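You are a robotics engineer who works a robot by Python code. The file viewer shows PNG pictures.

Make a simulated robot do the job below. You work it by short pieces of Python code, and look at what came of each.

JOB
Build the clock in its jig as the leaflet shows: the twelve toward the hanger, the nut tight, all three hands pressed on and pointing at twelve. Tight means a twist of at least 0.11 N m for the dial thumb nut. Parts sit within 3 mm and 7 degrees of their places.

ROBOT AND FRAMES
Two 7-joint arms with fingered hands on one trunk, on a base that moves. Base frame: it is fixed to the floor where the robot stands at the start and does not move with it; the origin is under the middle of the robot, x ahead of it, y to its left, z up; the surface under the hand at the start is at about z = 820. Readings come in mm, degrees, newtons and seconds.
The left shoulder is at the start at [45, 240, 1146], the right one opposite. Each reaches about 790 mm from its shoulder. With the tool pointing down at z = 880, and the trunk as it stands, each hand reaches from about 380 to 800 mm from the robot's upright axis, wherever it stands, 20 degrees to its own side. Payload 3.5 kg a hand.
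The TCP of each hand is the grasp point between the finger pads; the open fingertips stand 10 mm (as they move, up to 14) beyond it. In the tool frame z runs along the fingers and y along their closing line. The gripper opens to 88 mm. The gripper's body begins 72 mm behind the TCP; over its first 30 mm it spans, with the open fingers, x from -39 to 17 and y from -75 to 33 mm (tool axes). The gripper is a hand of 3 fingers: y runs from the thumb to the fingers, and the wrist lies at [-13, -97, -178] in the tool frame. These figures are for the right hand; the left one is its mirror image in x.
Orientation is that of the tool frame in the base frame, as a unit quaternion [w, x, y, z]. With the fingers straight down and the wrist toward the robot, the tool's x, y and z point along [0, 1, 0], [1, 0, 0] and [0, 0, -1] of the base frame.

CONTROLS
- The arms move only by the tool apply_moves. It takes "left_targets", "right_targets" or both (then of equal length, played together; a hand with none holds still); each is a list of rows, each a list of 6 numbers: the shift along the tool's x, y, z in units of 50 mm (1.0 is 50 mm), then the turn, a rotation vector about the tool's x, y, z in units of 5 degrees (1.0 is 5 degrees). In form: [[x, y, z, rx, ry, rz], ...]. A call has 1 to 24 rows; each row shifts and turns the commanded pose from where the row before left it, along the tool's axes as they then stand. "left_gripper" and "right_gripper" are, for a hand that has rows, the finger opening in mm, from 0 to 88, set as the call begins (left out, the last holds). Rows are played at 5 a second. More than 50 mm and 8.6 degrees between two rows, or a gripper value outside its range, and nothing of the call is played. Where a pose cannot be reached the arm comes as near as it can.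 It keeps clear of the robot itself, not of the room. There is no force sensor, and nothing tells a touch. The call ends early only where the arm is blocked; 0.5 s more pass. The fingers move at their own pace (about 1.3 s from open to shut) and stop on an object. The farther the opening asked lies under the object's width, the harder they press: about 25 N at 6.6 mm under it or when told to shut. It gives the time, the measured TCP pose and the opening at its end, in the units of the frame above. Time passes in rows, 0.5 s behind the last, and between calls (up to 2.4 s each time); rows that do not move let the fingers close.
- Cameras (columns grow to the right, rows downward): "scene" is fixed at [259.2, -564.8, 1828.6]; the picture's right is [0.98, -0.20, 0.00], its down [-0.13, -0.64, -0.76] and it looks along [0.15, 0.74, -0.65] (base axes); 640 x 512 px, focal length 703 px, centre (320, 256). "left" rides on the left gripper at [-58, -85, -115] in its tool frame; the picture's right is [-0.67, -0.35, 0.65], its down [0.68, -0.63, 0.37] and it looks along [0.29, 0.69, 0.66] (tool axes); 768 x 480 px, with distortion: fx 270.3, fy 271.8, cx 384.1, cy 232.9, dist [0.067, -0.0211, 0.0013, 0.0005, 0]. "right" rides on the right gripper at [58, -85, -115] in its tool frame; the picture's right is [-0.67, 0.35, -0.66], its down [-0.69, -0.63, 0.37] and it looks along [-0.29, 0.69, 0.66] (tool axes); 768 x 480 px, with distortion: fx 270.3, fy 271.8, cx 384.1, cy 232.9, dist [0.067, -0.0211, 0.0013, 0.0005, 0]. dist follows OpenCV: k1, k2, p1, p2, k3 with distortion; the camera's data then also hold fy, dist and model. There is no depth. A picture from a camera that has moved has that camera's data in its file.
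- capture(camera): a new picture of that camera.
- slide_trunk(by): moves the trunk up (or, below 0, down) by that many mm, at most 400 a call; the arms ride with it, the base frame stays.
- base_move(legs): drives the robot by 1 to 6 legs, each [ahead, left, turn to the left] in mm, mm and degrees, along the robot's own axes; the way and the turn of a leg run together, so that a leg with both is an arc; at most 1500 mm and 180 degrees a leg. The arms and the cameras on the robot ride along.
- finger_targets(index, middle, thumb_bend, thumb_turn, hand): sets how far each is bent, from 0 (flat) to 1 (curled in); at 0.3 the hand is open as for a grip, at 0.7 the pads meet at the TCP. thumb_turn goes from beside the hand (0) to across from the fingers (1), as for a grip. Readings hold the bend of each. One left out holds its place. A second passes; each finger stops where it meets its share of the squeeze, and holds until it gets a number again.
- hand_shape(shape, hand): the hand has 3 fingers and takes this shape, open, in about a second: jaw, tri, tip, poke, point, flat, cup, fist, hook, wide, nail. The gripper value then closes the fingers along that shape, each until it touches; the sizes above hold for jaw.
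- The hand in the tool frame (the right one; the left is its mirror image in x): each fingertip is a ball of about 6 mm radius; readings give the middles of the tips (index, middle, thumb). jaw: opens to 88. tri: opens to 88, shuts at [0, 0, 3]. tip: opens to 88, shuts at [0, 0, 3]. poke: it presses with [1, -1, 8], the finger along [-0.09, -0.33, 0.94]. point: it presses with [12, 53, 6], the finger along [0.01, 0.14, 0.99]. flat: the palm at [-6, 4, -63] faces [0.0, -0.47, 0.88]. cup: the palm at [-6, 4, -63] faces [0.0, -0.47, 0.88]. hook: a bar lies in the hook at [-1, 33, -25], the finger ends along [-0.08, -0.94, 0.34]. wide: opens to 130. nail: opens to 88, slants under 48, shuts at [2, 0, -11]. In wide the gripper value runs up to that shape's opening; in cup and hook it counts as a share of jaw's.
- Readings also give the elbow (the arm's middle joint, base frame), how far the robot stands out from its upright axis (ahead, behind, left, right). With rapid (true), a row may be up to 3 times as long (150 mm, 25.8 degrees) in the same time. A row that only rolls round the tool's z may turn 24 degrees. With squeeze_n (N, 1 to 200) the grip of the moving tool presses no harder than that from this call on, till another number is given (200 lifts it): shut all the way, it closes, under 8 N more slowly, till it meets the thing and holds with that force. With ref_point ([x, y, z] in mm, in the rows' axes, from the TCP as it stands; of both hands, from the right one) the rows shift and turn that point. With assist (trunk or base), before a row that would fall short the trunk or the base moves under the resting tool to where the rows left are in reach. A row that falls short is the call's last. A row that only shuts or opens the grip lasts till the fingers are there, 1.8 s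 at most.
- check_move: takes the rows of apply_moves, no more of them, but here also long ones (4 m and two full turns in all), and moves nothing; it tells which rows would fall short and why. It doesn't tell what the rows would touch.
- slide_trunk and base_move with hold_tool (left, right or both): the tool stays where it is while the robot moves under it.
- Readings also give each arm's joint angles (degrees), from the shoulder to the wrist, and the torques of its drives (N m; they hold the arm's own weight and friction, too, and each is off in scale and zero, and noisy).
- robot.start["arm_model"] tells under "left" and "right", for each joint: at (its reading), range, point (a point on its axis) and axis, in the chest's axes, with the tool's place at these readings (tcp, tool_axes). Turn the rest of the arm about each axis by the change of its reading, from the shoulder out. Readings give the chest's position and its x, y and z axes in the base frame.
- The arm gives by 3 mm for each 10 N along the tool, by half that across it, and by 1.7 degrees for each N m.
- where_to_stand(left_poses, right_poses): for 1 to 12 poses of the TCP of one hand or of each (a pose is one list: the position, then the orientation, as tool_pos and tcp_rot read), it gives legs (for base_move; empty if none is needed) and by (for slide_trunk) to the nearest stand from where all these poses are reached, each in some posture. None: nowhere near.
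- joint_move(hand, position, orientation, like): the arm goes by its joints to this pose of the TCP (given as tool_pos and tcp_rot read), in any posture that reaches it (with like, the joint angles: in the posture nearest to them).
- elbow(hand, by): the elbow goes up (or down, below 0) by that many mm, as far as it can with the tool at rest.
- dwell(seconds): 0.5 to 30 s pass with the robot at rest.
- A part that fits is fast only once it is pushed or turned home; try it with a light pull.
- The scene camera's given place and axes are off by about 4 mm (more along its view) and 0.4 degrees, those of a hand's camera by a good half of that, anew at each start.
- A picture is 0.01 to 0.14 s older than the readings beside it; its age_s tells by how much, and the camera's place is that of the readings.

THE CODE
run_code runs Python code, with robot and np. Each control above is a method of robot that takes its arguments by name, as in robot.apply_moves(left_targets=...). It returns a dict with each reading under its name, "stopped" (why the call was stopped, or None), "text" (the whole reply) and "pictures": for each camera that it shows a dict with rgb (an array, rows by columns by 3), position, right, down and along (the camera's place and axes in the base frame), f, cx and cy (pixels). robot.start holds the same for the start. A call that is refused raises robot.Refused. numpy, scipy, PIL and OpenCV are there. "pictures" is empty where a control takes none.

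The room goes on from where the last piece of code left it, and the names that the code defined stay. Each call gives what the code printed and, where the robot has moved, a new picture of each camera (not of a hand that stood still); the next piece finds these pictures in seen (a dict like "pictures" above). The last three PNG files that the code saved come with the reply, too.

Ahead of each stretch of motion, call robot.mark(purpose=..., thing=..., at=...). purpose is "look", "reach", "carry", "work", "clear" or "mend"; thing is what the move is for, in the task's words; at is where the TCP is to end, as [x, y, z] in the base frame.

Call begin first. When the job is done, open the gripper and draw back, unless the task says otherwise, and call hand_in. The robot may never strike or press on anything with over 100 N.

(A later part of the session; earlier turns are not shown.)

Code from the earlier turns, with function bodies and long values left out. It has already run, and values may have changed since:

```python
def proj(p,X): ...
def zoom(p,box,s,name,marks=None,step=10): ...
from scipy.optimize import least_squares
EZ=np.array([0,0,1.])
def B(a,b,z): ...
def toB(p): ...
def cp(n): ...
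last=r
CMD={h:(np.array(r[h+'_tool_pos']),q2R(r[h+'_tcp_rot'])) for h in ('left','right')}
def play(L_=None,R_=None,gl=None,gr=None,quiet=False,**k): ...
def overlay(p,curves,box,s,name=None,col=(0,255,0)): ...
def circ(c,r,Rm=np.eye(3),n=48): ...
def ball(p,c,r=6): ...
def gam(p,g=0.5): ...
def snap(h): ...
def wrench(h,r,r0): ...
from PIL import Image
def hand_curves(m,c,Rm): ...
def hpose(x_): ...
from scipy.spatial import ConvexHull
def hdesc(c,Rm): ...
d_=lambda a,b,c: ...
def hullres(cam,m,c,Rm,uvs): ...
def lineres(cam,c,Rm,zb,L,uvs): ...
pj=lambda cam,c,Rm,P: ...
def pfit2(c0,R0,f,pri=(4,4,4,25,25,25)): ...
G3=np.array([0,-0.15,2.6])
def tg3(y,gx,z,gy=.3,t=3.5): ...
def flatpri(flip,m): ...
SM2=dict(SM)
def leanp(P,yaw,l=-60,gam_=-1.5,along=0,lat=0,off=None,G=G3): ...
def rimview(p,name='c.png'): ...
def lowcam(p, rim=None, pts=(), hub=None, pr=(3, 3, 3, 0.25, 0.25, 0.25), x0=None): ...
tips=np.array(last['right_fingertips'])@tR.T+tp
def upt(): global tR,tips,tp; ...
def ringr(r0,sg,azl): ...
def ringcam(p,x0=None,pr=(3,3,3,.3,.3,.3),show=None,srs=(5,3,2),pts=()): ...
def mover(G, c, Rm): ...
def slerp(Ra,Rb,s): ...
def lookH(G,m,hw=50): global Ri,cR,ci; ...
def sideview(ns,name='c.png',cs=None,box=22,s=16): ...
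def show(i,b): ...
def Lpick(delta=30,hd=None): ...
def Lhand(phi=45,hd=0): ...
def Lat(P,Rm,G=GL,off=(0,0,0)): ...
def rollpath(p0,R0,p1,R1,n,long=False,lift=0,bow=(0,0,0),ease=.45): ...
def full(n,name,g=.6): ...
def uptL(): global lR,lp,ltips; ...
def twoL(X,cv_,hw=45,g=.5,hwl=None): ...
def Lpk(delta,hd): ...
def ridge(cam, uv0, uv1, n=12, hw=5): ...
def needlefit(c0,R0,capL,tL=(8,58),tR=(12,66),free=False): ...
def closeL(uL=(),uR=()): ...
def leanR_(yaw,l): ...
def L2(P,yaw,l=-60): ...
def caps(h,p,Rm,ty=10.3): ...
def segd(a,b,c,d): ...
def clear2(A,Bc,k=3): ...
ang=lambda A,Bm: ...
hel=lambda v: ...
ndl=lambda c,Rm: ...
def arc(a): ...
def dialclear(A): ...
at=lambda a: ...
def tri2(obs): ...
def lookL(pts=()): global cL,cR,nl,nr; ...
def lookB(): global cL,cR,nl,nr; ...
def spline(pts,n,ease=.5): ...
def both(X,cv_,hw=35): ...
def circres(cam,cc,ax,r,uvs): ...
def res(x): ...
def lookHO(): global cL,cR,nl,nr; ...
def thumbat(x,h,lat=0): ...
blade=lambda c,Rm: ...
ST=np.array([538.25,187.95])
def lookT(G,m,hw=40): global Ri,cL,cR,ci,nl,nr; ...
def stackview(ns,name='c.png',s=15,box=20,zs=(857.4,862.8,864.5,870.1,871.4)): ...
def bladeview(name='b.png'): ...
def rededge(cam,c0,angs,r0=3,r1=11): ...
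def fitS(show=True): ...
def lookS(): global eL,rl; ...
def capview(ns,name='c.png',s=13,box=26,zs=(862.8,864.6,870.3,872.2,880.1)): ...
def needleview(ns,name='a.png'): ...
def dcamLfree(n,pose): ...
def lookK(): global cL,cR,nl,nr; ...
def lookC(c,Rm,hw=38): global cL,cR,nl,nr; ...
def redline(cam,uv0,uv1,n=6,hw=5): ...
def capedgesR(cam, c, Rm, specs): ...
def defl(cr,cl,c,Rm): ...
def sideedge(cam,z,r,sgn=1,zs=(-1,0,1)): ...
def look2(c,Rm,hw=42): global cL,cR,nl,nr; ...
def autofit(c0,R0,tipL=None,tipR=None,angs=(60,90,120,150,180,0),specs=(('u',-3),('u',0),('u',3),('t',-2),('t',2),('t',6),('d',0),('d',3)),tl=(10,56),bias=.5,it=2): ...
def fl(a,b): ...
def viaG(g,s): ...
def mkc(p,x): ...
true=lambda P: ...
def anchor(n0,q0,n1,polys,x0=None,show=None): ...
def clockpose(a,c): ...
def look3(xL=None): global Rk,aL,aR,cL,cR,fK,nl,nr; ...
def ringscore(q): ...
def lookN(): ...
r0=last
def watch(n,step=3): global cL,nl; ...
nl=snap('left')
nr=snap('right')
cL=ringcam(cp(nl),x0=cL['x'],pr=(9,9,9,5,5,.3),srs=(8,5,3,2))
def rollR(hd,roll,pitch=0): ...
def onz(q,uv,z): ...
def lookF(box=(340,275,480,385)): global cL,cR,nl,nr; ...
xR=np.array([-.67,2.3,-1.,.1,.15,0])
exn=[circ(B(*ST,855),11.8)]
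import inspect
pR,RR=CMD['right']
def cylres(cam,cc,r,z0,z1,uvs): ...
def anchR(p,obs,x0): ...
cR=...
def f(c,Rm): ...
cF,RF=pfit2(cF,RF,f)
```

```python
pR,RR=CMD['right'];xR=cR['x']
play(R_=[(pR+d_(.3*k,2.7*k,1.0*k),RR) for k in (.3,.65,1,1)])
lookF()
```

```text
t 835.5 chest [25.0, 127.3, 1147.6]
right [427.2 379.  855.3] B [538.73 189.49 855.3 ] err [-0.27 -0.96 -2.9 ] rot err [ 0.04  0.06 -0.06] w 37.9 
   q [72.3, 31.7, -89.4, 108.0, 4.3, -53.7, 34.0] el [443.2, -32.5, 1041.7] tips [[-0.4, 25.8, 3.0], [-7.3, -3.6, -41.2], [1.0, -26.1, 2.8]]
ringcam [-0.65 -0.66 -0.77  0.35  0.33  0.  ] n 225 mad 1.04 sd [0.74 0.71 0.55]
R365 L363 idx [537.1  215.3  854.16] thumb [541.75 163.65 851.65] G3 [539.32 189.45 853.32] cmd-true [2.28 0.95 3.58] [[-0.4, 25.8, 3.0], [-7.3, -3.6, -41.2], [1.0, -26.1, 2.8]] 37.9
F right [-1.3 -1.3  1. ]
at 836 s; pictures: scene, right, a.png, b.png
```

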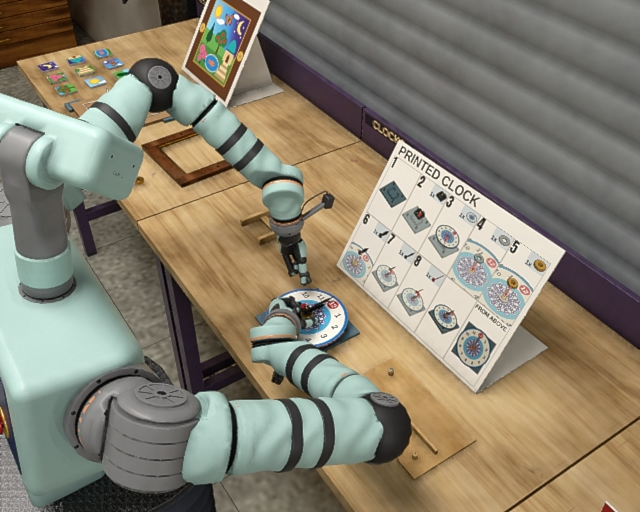

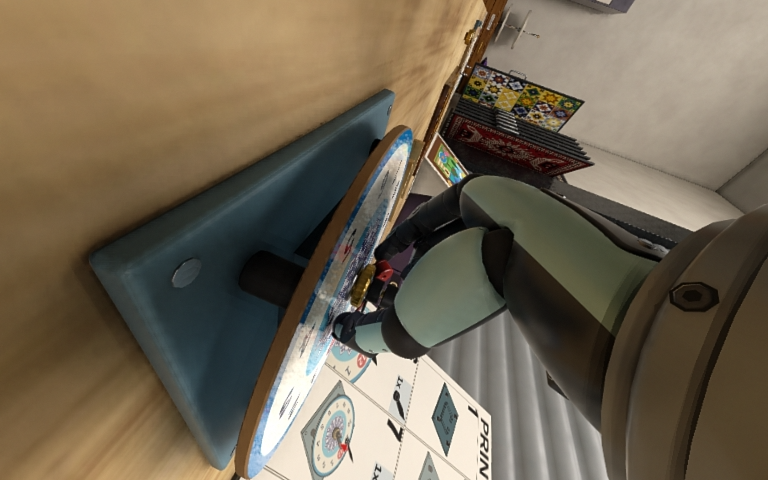

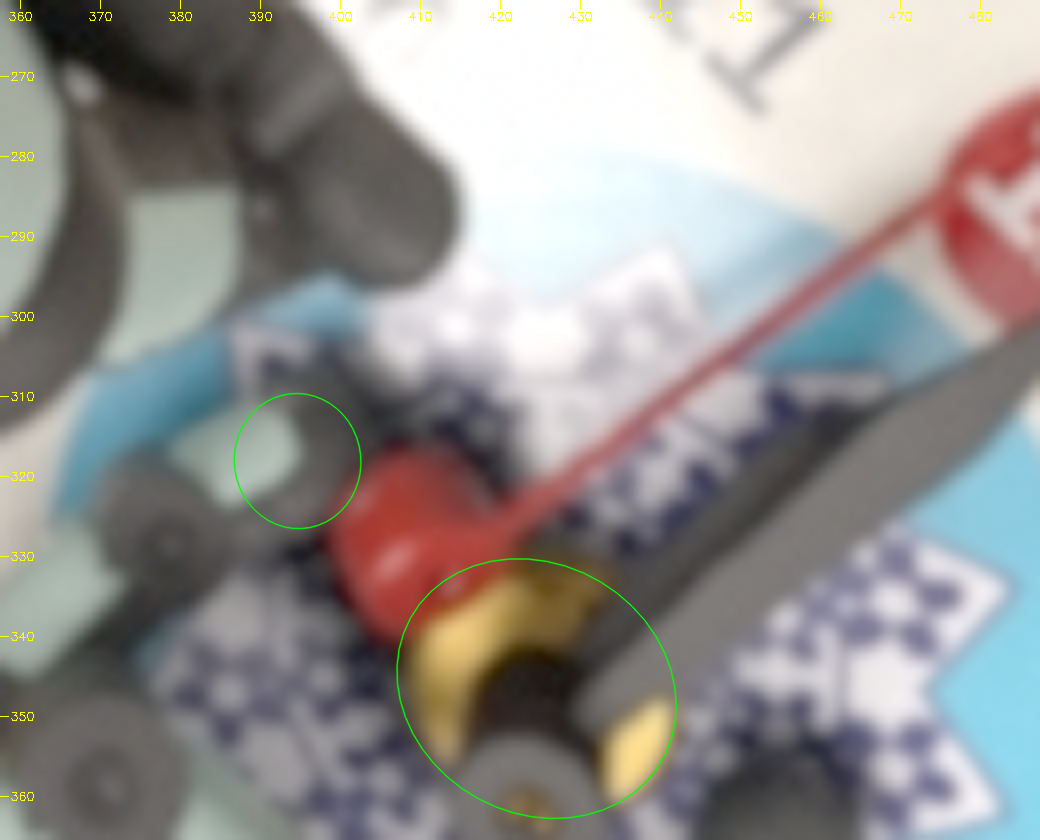

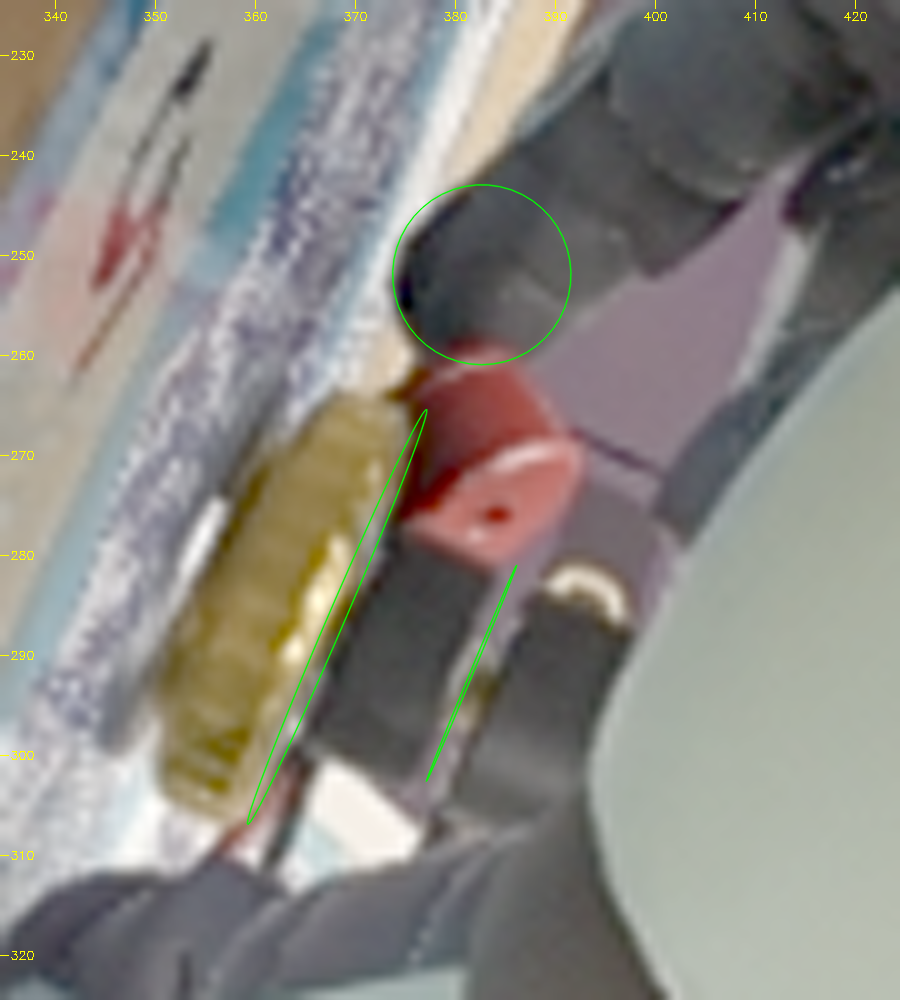

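```python
pR,RR=CMD['right']
play(R_=[(pR+d_(.5*k,2.5*k,1.2*k),RR) for k in (.3,.65,1,1)])
lookF()
```

```text
t 838.6 chest [25.1, 127.3, 1147.6]
right [426.2 381.3 858.7] B [538.68 192.   858.7 ] err [-0.79 -1.17 -0.7 ] rot err [ 0.04  0.06 -0.06] w 37.9 
   q [72.5, 31.4, -89.3, 107.8, 4.6, -53.9, 33.9] el [442.8, -31.6, 1040.2] tips [[-0.4, 25.8, 3.0], [-7.3, -3.6, -41.2], [0.1, -25.8, 2.7]]
ringcam [-0.19 -0.85 -1.09  0.32  0.47  0.01] n 224 mad 1.03 sd [0.72 0.7  0.55]
R366 L364 idx [535.61 217.91 855.46] thumb [540.56 166.58 853.71] G3 [537.81 192.07 854.58] cmd-true [4.29 0.83 3.52] [[-0.4, 25.8, 3.0], [-7.3, -3.6, -41.2], [0.1, -25.8, 2.7]] 37.9
F right [-0.1 -0.3  0.1]
at 839 s; pictures: scene, a.png, b.png
```

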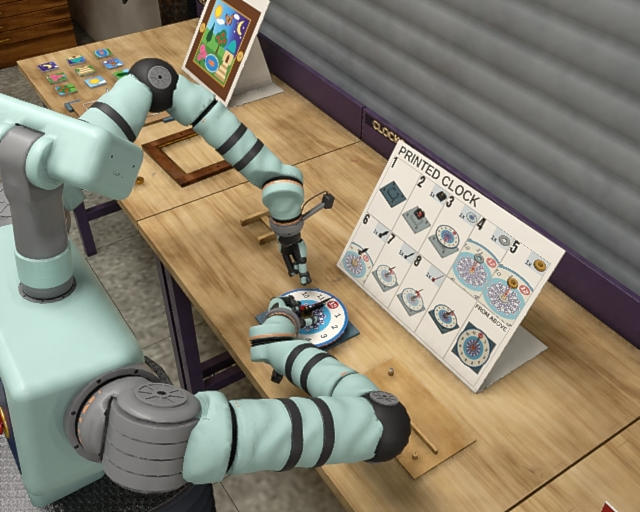

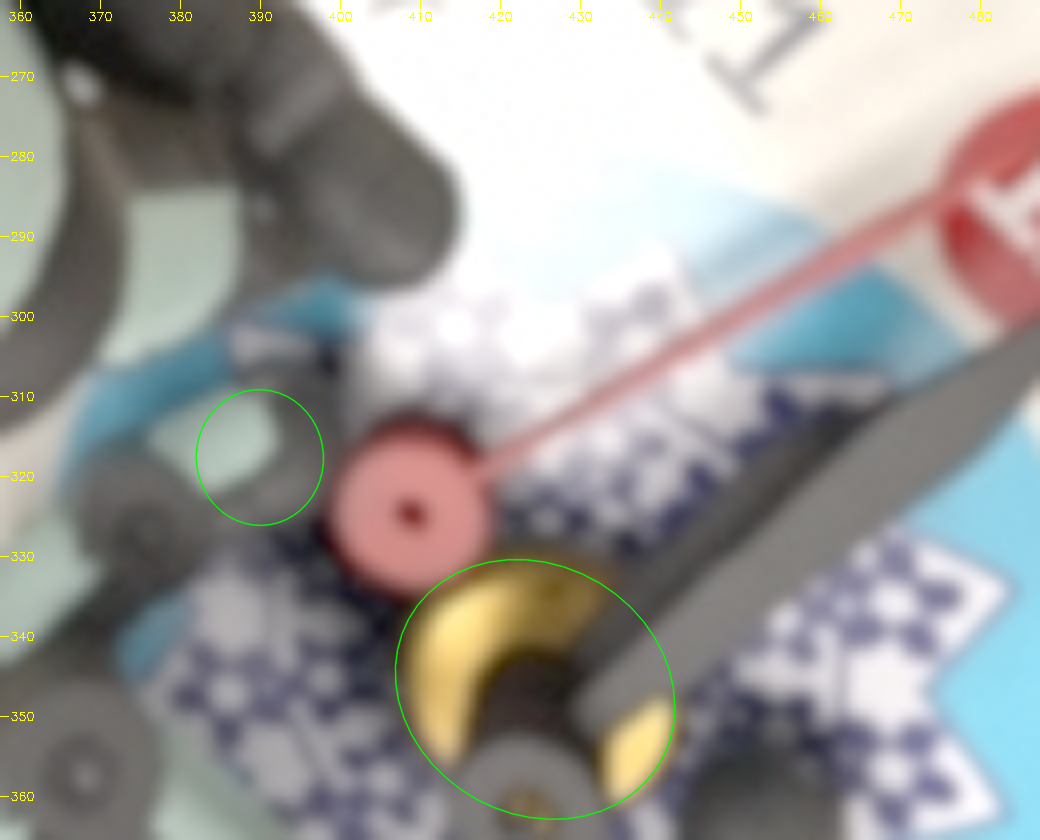

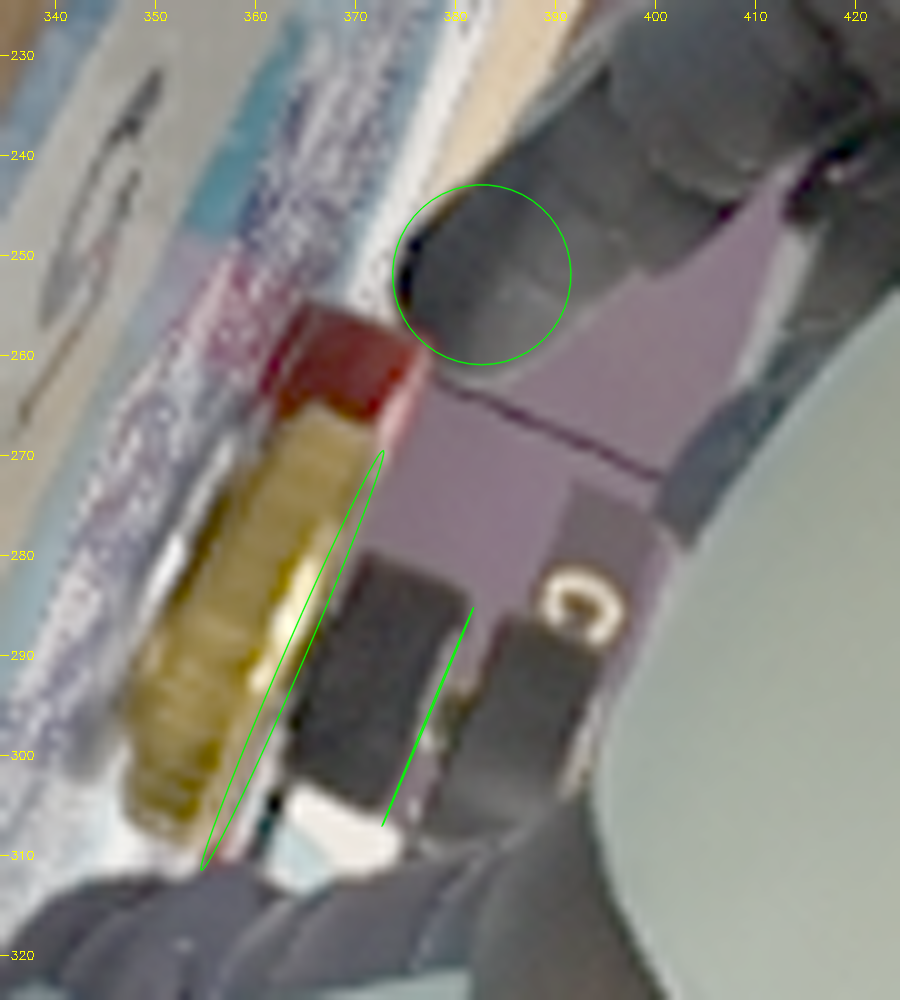

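```python
Image.fromarray(zoom(gam(cL,.45),(365,290,435,345),14,None)).save('a.png')
Image.fromarray(zoom(gam(cR,.42),(340,235,405,315),13,None)).save('b.png')
Image.fromarray(zoom(gam(cL,.8),(440,255,520,315),12,None)).save('c.png')
print(toB(onz(cL,(408.8,324.7),855.4)))
q=ringcam(cp(nr),pr=(3,3,3,.4,.4,.4),srs=(8,5,3,2))
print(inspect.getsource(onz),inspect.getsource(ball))
```

```text
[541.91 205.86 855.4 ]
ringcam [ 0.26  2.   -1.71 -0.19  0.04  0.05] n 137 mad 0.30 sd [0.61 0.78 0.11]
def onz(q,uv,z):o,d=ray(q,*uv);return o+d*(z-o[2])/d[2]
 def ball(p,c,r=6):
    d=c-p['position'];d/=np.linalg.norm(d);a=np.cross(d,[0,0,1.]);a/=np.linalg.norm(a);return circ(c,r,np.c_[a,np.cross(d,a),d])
at 839 s; pictures: a.png, b.png, c.png
```

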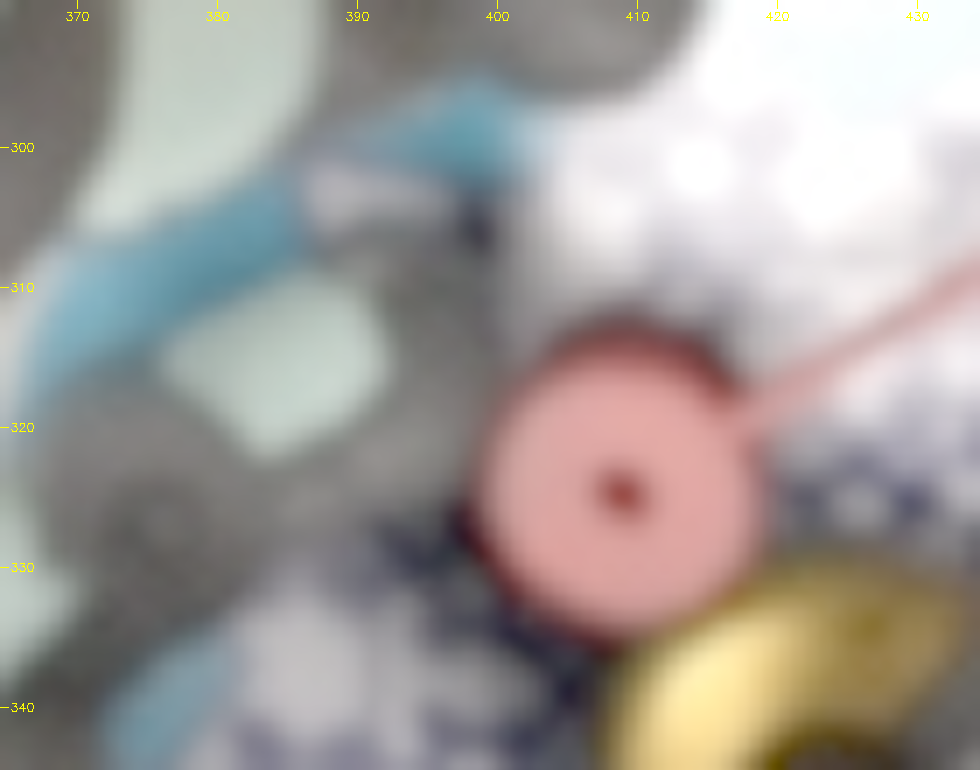

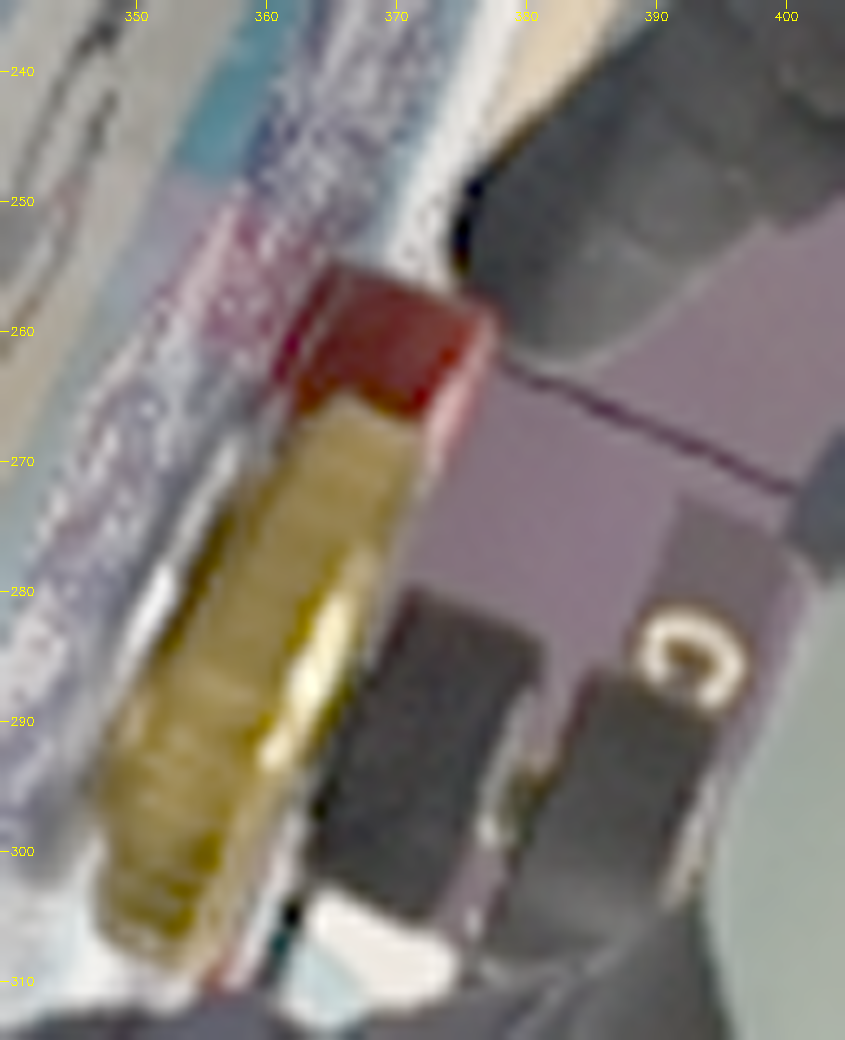

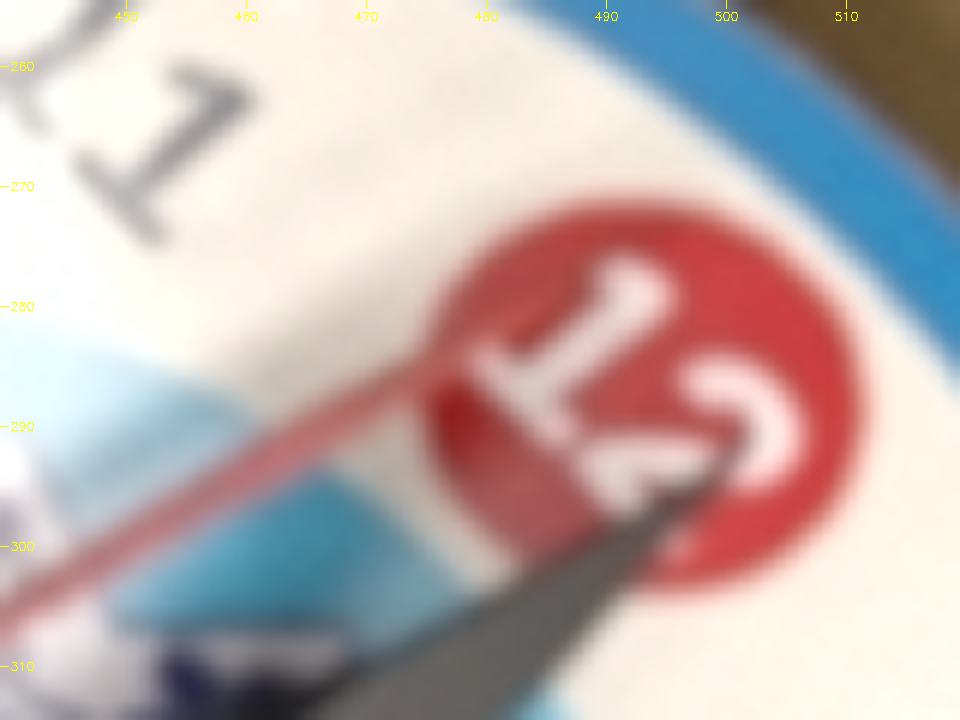

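```python
cR=q;xR=q['x'];upt()
def f(c,Rm):
    return np.r_[(pj(cL,c,Rm,[0,0,0])-[408.8,324.7])/.5,hullres(cR,SM2,c,Rm,[(368,255.7),(374,258),(377,263)])/.6,lineres(cL,c,Rm,.94,62,np.array([(420,318),(434,310.5),(445,303),(470,287.3)]))/.5,(toB(c)[2]-855.4)/.3,np.degrees(Rm[2,:2])/1.]
c0,R0_=hpose([542,206,855.4,-12,0,180]);cF,RF=pfit2(c0,R0_,f)
Image.fromarray(overlay(gam(cR,.42),exn+[ball(cR,tips[0],5.5)]+hand_curves(SM2,cF,RF)+[circ(B(*ST,870.3),6.1)],(335,225,425,325),10)).save('b.png')
Image.fromarray(overlay(gam(cL,.5),exn+[ball(cL,tips[0],5.5)]+hand_curves(SM2,cF,RF),(365,270,505,360),8)).save('a.png')
```

```text
R366 L364 idx [538.88 219.48 856.18] thumb [543.87 168.15 854.57] G3 [541.1  193.64 855.37] cmd-true [ 1.   -0.74  2.73] [[-0.4, 25.8, 3.0], [-7.3, -3.6, -41.2], [0.1, -25.8, 2.7]] 37.9
foot [541.72 205.62 855.55] heading -9.0 blade rise -0.1 axis [-0.  0. -1.] 
  sd [0.3 0.4 0.3 1.  1.  0.8] res [ 0.1  1.1 -0.1  0.5  0.7  0.3  1.9  0.4 -0.8  0.5 -0.1 -0.1]
at 839 s; pictures: b.png, a.png
```

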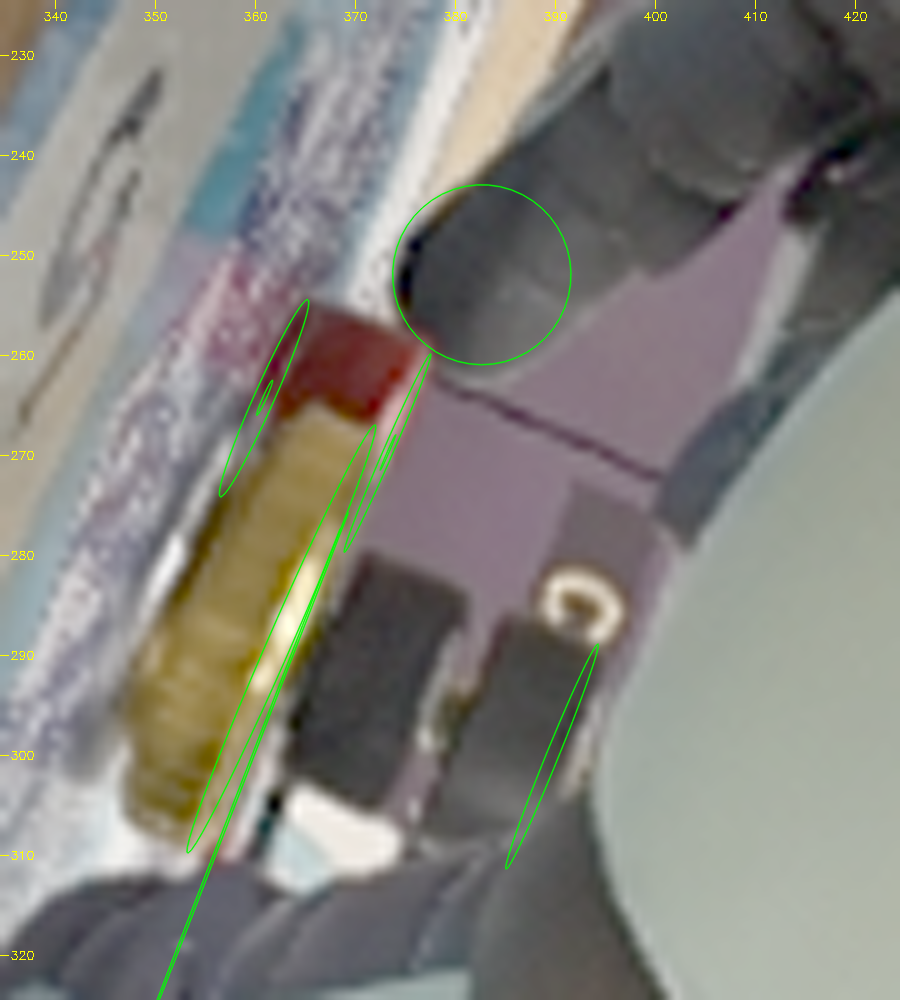

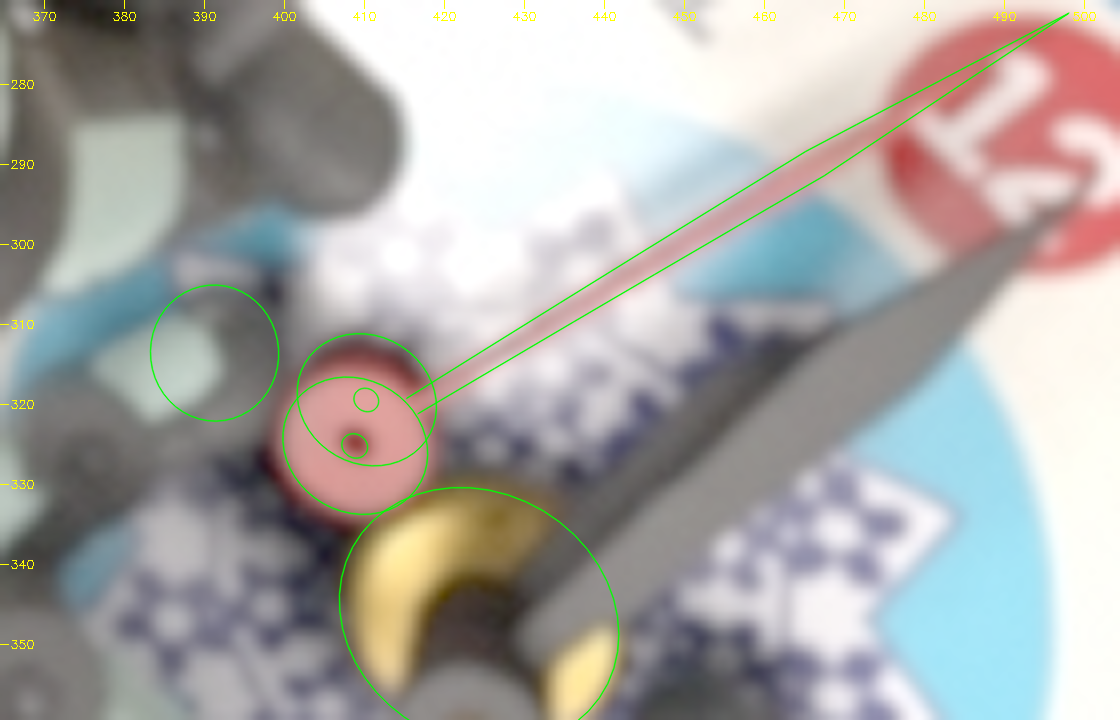

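```python
nP=d_(np.sin(np.radians(9)),np.cos(np.radians(9)),0);aP=np.cross(nP,EZ);OP=B(541.8,205.9,847.5)+nP*6.2
pR,RR=CMD['right'];offI=pR+RR@np.array(last['right_fingertips'][0])-tips[0];print(toB(offI),toB(aP))
GI=np.array([-.4,33.5,3.0])
def idxat(x,h,lat=0): return (OP+nP*x+[0,0,h]+aP*lat+offI-RR@GI,RR)
hv=idxat(-1.2,15.6)
P_,e=spline([pR,pR+d_(0,-1.5,5.5),hv[0]+[0,0,1.]-(hv[0]-pR)*np.array([.4,.4,0]),hv[0]],5)
stk=[('nut',B(*ST,852),B(*ST,852.1),12),('hub',B(*ST,857),B(*ST,868),6.3),('pin',B(*ST,870),B(*ST,877),1.5),('min',B(ST[0]+7,ST[1],865.5),B(ST[0]+68,ST[1]+1,865.5),4)]
for p_ in list(P_)+[idxat(14,12)[0],idxat(22,17)[0]]:
    Bq=caps('right',p_-offI,RR,34);print(toB(p_).round(1),clear2(Bq,stk,2),'|',clear2(Bq,caps('left',*CMD['left'],6),1),'|',dialclear(Bq))
robot.mark(purpose='mend',thing='second hand (tumble it upright)',at=list(idxat(14,12)[0]))
play(R_=[(p_,RR) for p_ in P_],gr=54)
def lookU(X=None):
    global nr,nl,cL,cR,xR
    nl=snap('left');nr=snap('right');cL=ringcam(cp(nl),pr=(3,3,3,2,2,.3),srs=(8,5,3,2));cR=ringcam(cp(nr),pr=(3,3,3,.4,.4,.4),srs=(8,5,3,2));upt();print('F right',wrench('right',last,r0).round(1))
    d=tips[0]-OP;print('idx rel O: x %.1f h %.1f lat %.1f'%(d@nP,d[2],d@aP))
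    X=OP+nP*3+[0,0,8] if X is None else X
    uv=proj(cL,X)[0].astype(int);Image.fromarray(overlay(gam(cL,.55),[ball(cL,tips[0],5.8)],(uv[0]-45,uv[1]-45,uv[0]+85,uv[1]+45),8)).save('a.png')
    uv=proj(cR,X)[0].astype(int);Image.fromarray(overlay(gam(cR,.42),[ball(cR,tips[0],5.8)],(uv[0]-40,uv[1]-40,uv[0]+40,uv[1]+50),11)).save('b.png')
lookU()
```

```text
[ 1.05 -0.73  2.74] [ 0.99 -0.16 -0.  ]
[539.7 192.2 862.8] tt-nut 11.8 m2-hub 13.0 | it-it 29.7 | tt 4.5
[540.3 189.6 866.2] m2-pin 14.5 m2-hub 14.8 | it-it 28.4 | tt 7.8
[542.1 184.3 867.2] m2-pin 13.7 m2-hub 14.6 | it-it 28.9 | tt 8.8
[543.6 179.5 866.7] it-nut 10.9 m2-pin 12.5 | it-it 30.6 | tt 8.3
[544.4 176.5 866.1] it-nut 8.0 it-hub 11.4 | it-it 32.2 | tt 7.7
[546.7 191.5 862.5] m2-pin 7.1 m2-hub 7.5 | it-it 24.9 | tt 4.1
[548.  199.4 867.5] m2-pin 9.0 tt-nut 9.8 | it-it 18.8 | tt 9.1
t 840.3 chest [25.0, 127.2, 1147.9]
right [437.8 369.8 867.3] B [545.07 176.97 867.3 ] err [0.48 0.72 1.18] rot err [ 0.04  0.06 -0.06] w 52.7 
   q [73.6, 34.6, -89.7, 109.7, 4.5, -52.4, 34.5] el [450.1, -44.9, 1057.6] tips [[-0.3, 32.8, 3.0], [-7.3, -3.6, -41.2], [0.1, -34.1, 2.5]]
ringcam [-1.3   0.28 -0.41  0.2   0.06 -0.02] n 224 mad 0.95 sd [0.71 0.73 0.55]
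ringcam [ 0.84  2.44 -1.5  -0.16 -0.01  0.04] n 184 mad 0.32 sd [0.71 0.74 0.11]
R367 L365 idx [544.26 211.12 863.93] thumb [550.68 144.55 862.03] G3 [547.24 178.31 862.98] cmd-true [-0.63 -1.71  1.83] [[-0.3, 32.8, 3.0], [-7.3, -3.6, -41.2], [0.1, -34.1, 2.5]] 52.7
F right [-2.1 -1.9  1.6]
idx rel O: x -0.7 h 16.4 lat 1.6
at 840 s; pictures: scene, right, a.png, b.png
```

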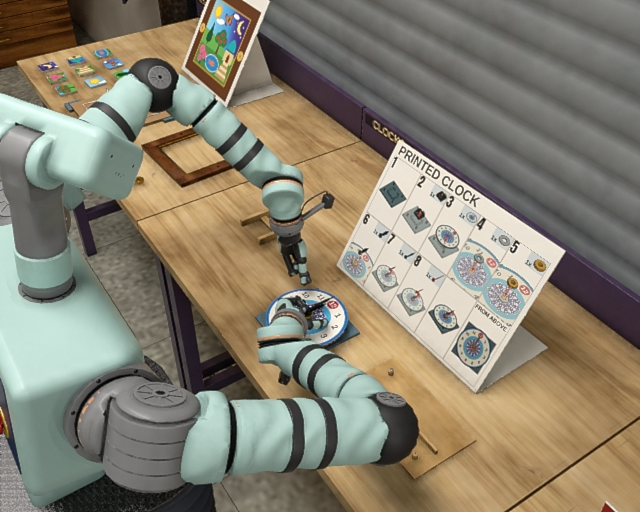

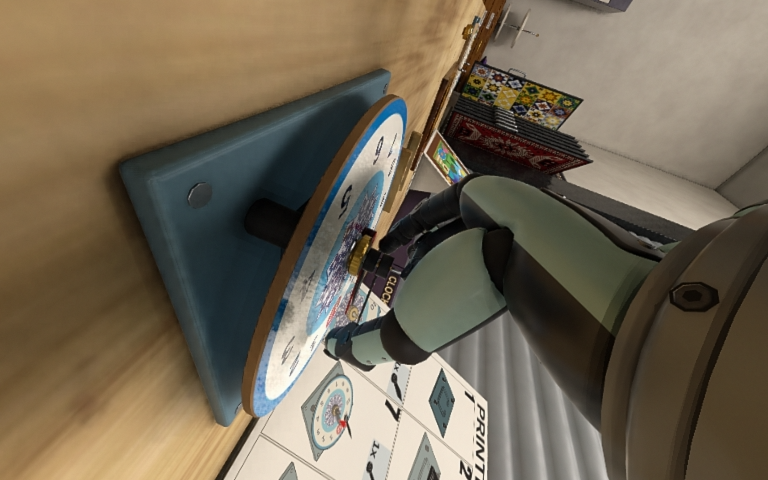

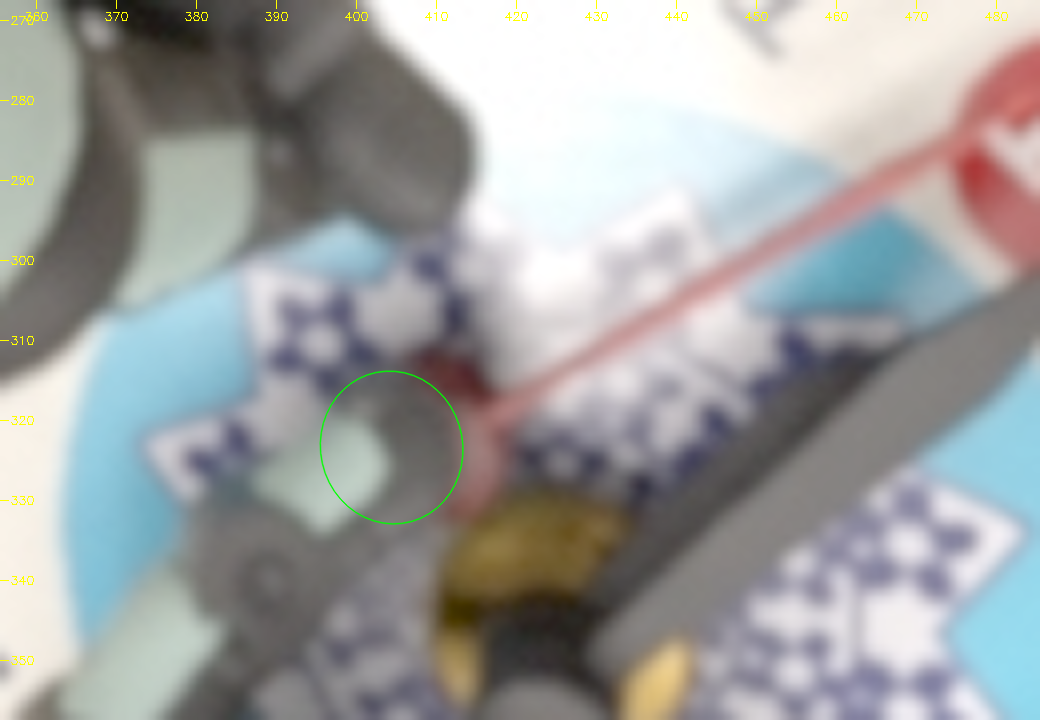

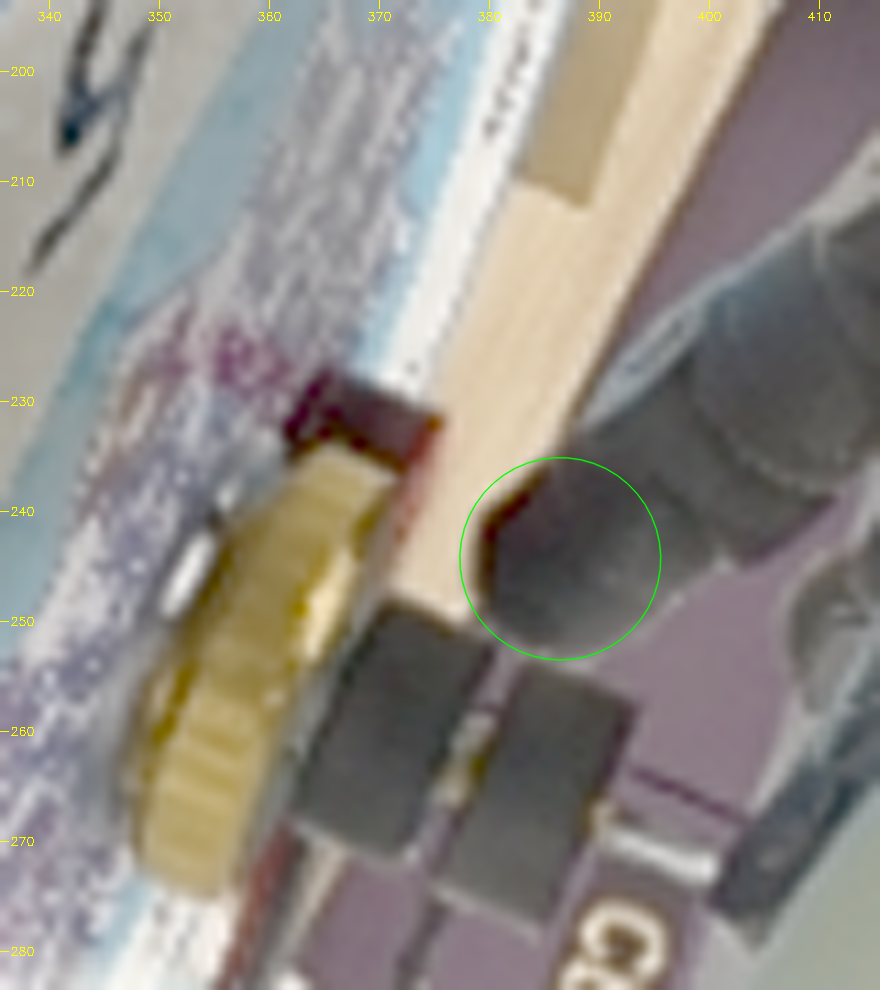

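```python
pR,RR=CMD['right'];base=pR-(nP*(-.7)+[0,0,16.4]+aP*1.4)
pth=[(-1.2,14.6),(-1.3,13.0),(-1.2,12.1),(-.2,12.25),(.9,12.4),(2,12.4),(3.15,12.4),(4.3,12.3),(5.55,12.1),(6.8,11.8),(8.05,11.45),(9.3,11.3),(10.6,11.2),(12.2,11.3),(14,11.8),(15.5,12.6)]
play(R_=[(base+nP*x+[0,0,h]+aP*.2,RR) for x,h in pth])
lookU()
```

```text
t 846.0 chest [25.0, 127.3, 1147.9]
right [431.5 385.3 861.1] B [545.1 193.7 861.1] err [-0.96  0.73 -1.22] rot err [ 0.04  0.06 -0.06] w 52.9 
   q [73.4, 31.3, -89.4, 106.8, 4.9, -52.8, 34.0] el [447.1, -30.8, 1046.6] tips [[1.2, 31.3, 2.7], [-7.3, -3.6, -41.2], [0.1, -34.1, 2.5]]
ringcam [ 0.6  -1.08 -1.83  0.22  0.72  0.02] n 219 mad 0.96 sd [0.7  0.69 0.56]
ringcam [ 0.14  1.13  0.01 -0.11 -0.02  0.03] n 161 mad 0.34 sd [0.59 0.73 0.09]
R368 L366 idx [543.71 225.85 857.47] thumb [551.06 160.86 856.8 ] G3 [547.58 194.62 857.73] cmd-true [ 0.38 -1.83  3.29] [[1.2, 31.3, 2.7], [-7.3, -3.6, -41.2], [0.1, -34.1, 2.5]] 52.9
F right [-0.1 -0.2 -0. ]
idx rel O: x 13.8 h 10.0 lat -1.2
at 846 s; pictures: scene, right, a.png, b.png
```

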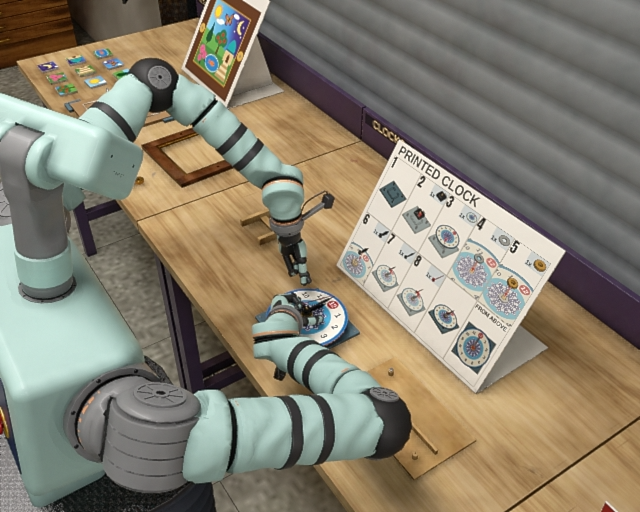

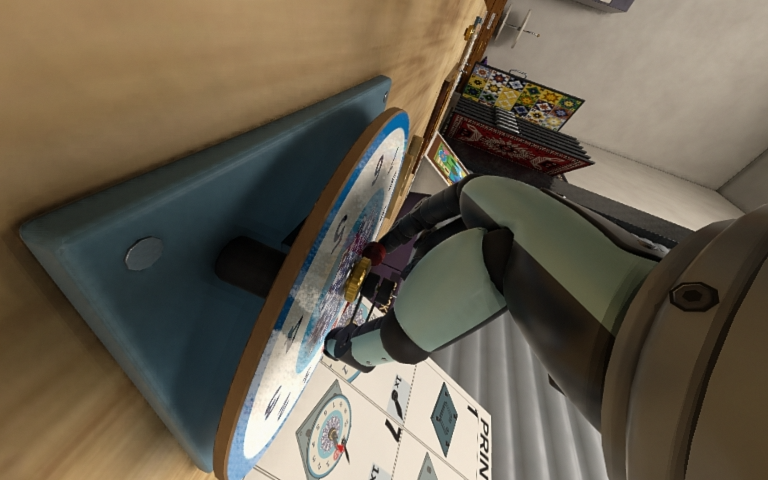

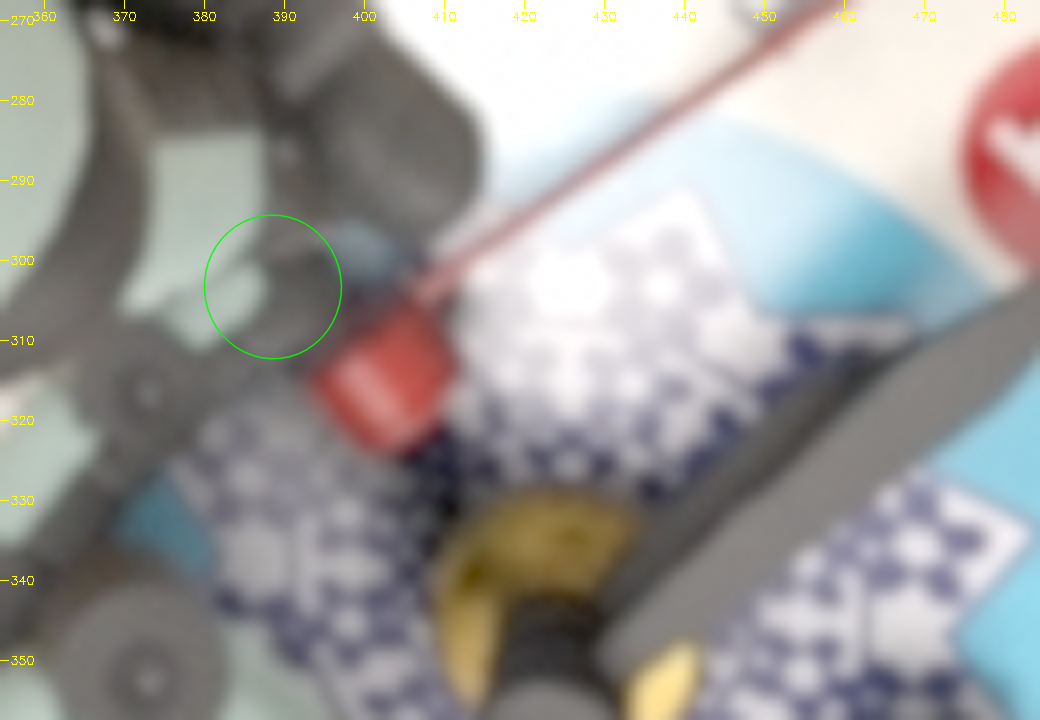

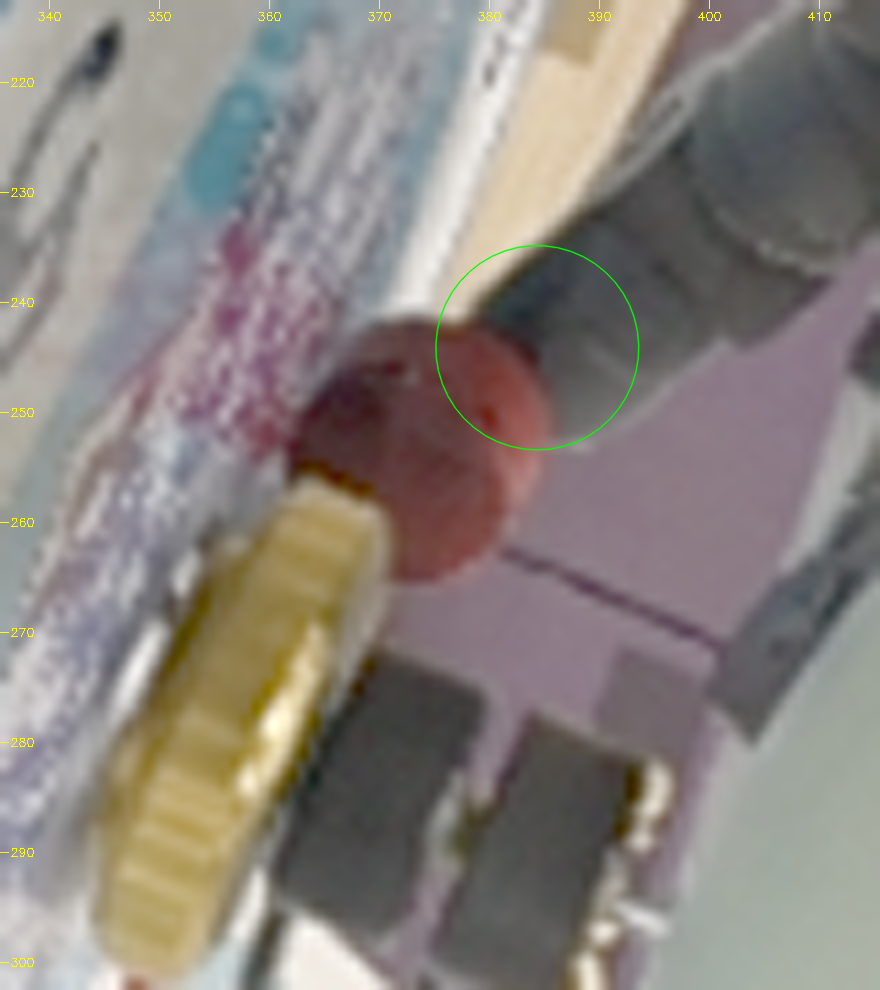

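```python
def f(c,Rm):
    return np.r_[hullres(cL,SM2,c,Rm,[(393.3,314.5),(397.5,321),(402.5,324.7),(408,320),(411.3,313),(407.5,306),(399,308.5)])/.7,hullres(cR,SM2,c,Rm,[(362,254),(373,265.4),(379,262.5),(385.3,251),(381,244),(373,241.7),(366,245.5)])/.6,circres(cR,c+Rm[:,2]*7.9,Rm[:,2],6.2,[(381.3,257),(378.5,249.5)])/.7,
      lineres(cL,c,Rm,.94,62,np.array([(410,302.3),(430,287.3),(455,271)]))/.5,(toB(c)[2]-853.7)/.4,np.degrees(Rm[2,2])/2,(toB(c+Rm@[68.5,0,.94])[2]-847.9)/1]
c0,R0_=hpose([544,220,853.7,-5,5,90]);print(hdesc(c0,R0_));cF,RF=pfit2(c0,R0_,f)
Image.fromarray(overlay(gam(cR,.42),[ball(cR,tips[0],5.3)]+hand_curves(SM2,cF,RF),(335,215,425,305),10)).save('b.png')
Image.fromarray(overlay(gam(cL,.5),exn+[ball(cL,tips[0],5.3)]+hand_curves(SM2,cF,RF),(365,240,505,350),8)).save('a.png')
print(toB(cF+RF[:,2]*7.9))
```

```text
foot [544.  220.  853.7] heading -5.0 blade rise -5.0 axis [-0.09 -1.    0.  ]
foot [543.66 217.75 854.01] heading -7.3 blade rise -5.1 axis [-0.13 -0.99  0.  ] 
  sd [0.3 0.4 0.2 1.7 1.  0.8] res [-2.4 -2.5  1.1  0.4 -0.8  0.8 -2.6 -0.7 -0.1 -1.7  0.8  0.3 -0.5 -0.2 -0.2  2.4 -0.6 -1.7  0.7  0.8  0.1 -0. ]
[542.66 209.91 854.04]
at 846 s; pictures: b.png, a.png
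```

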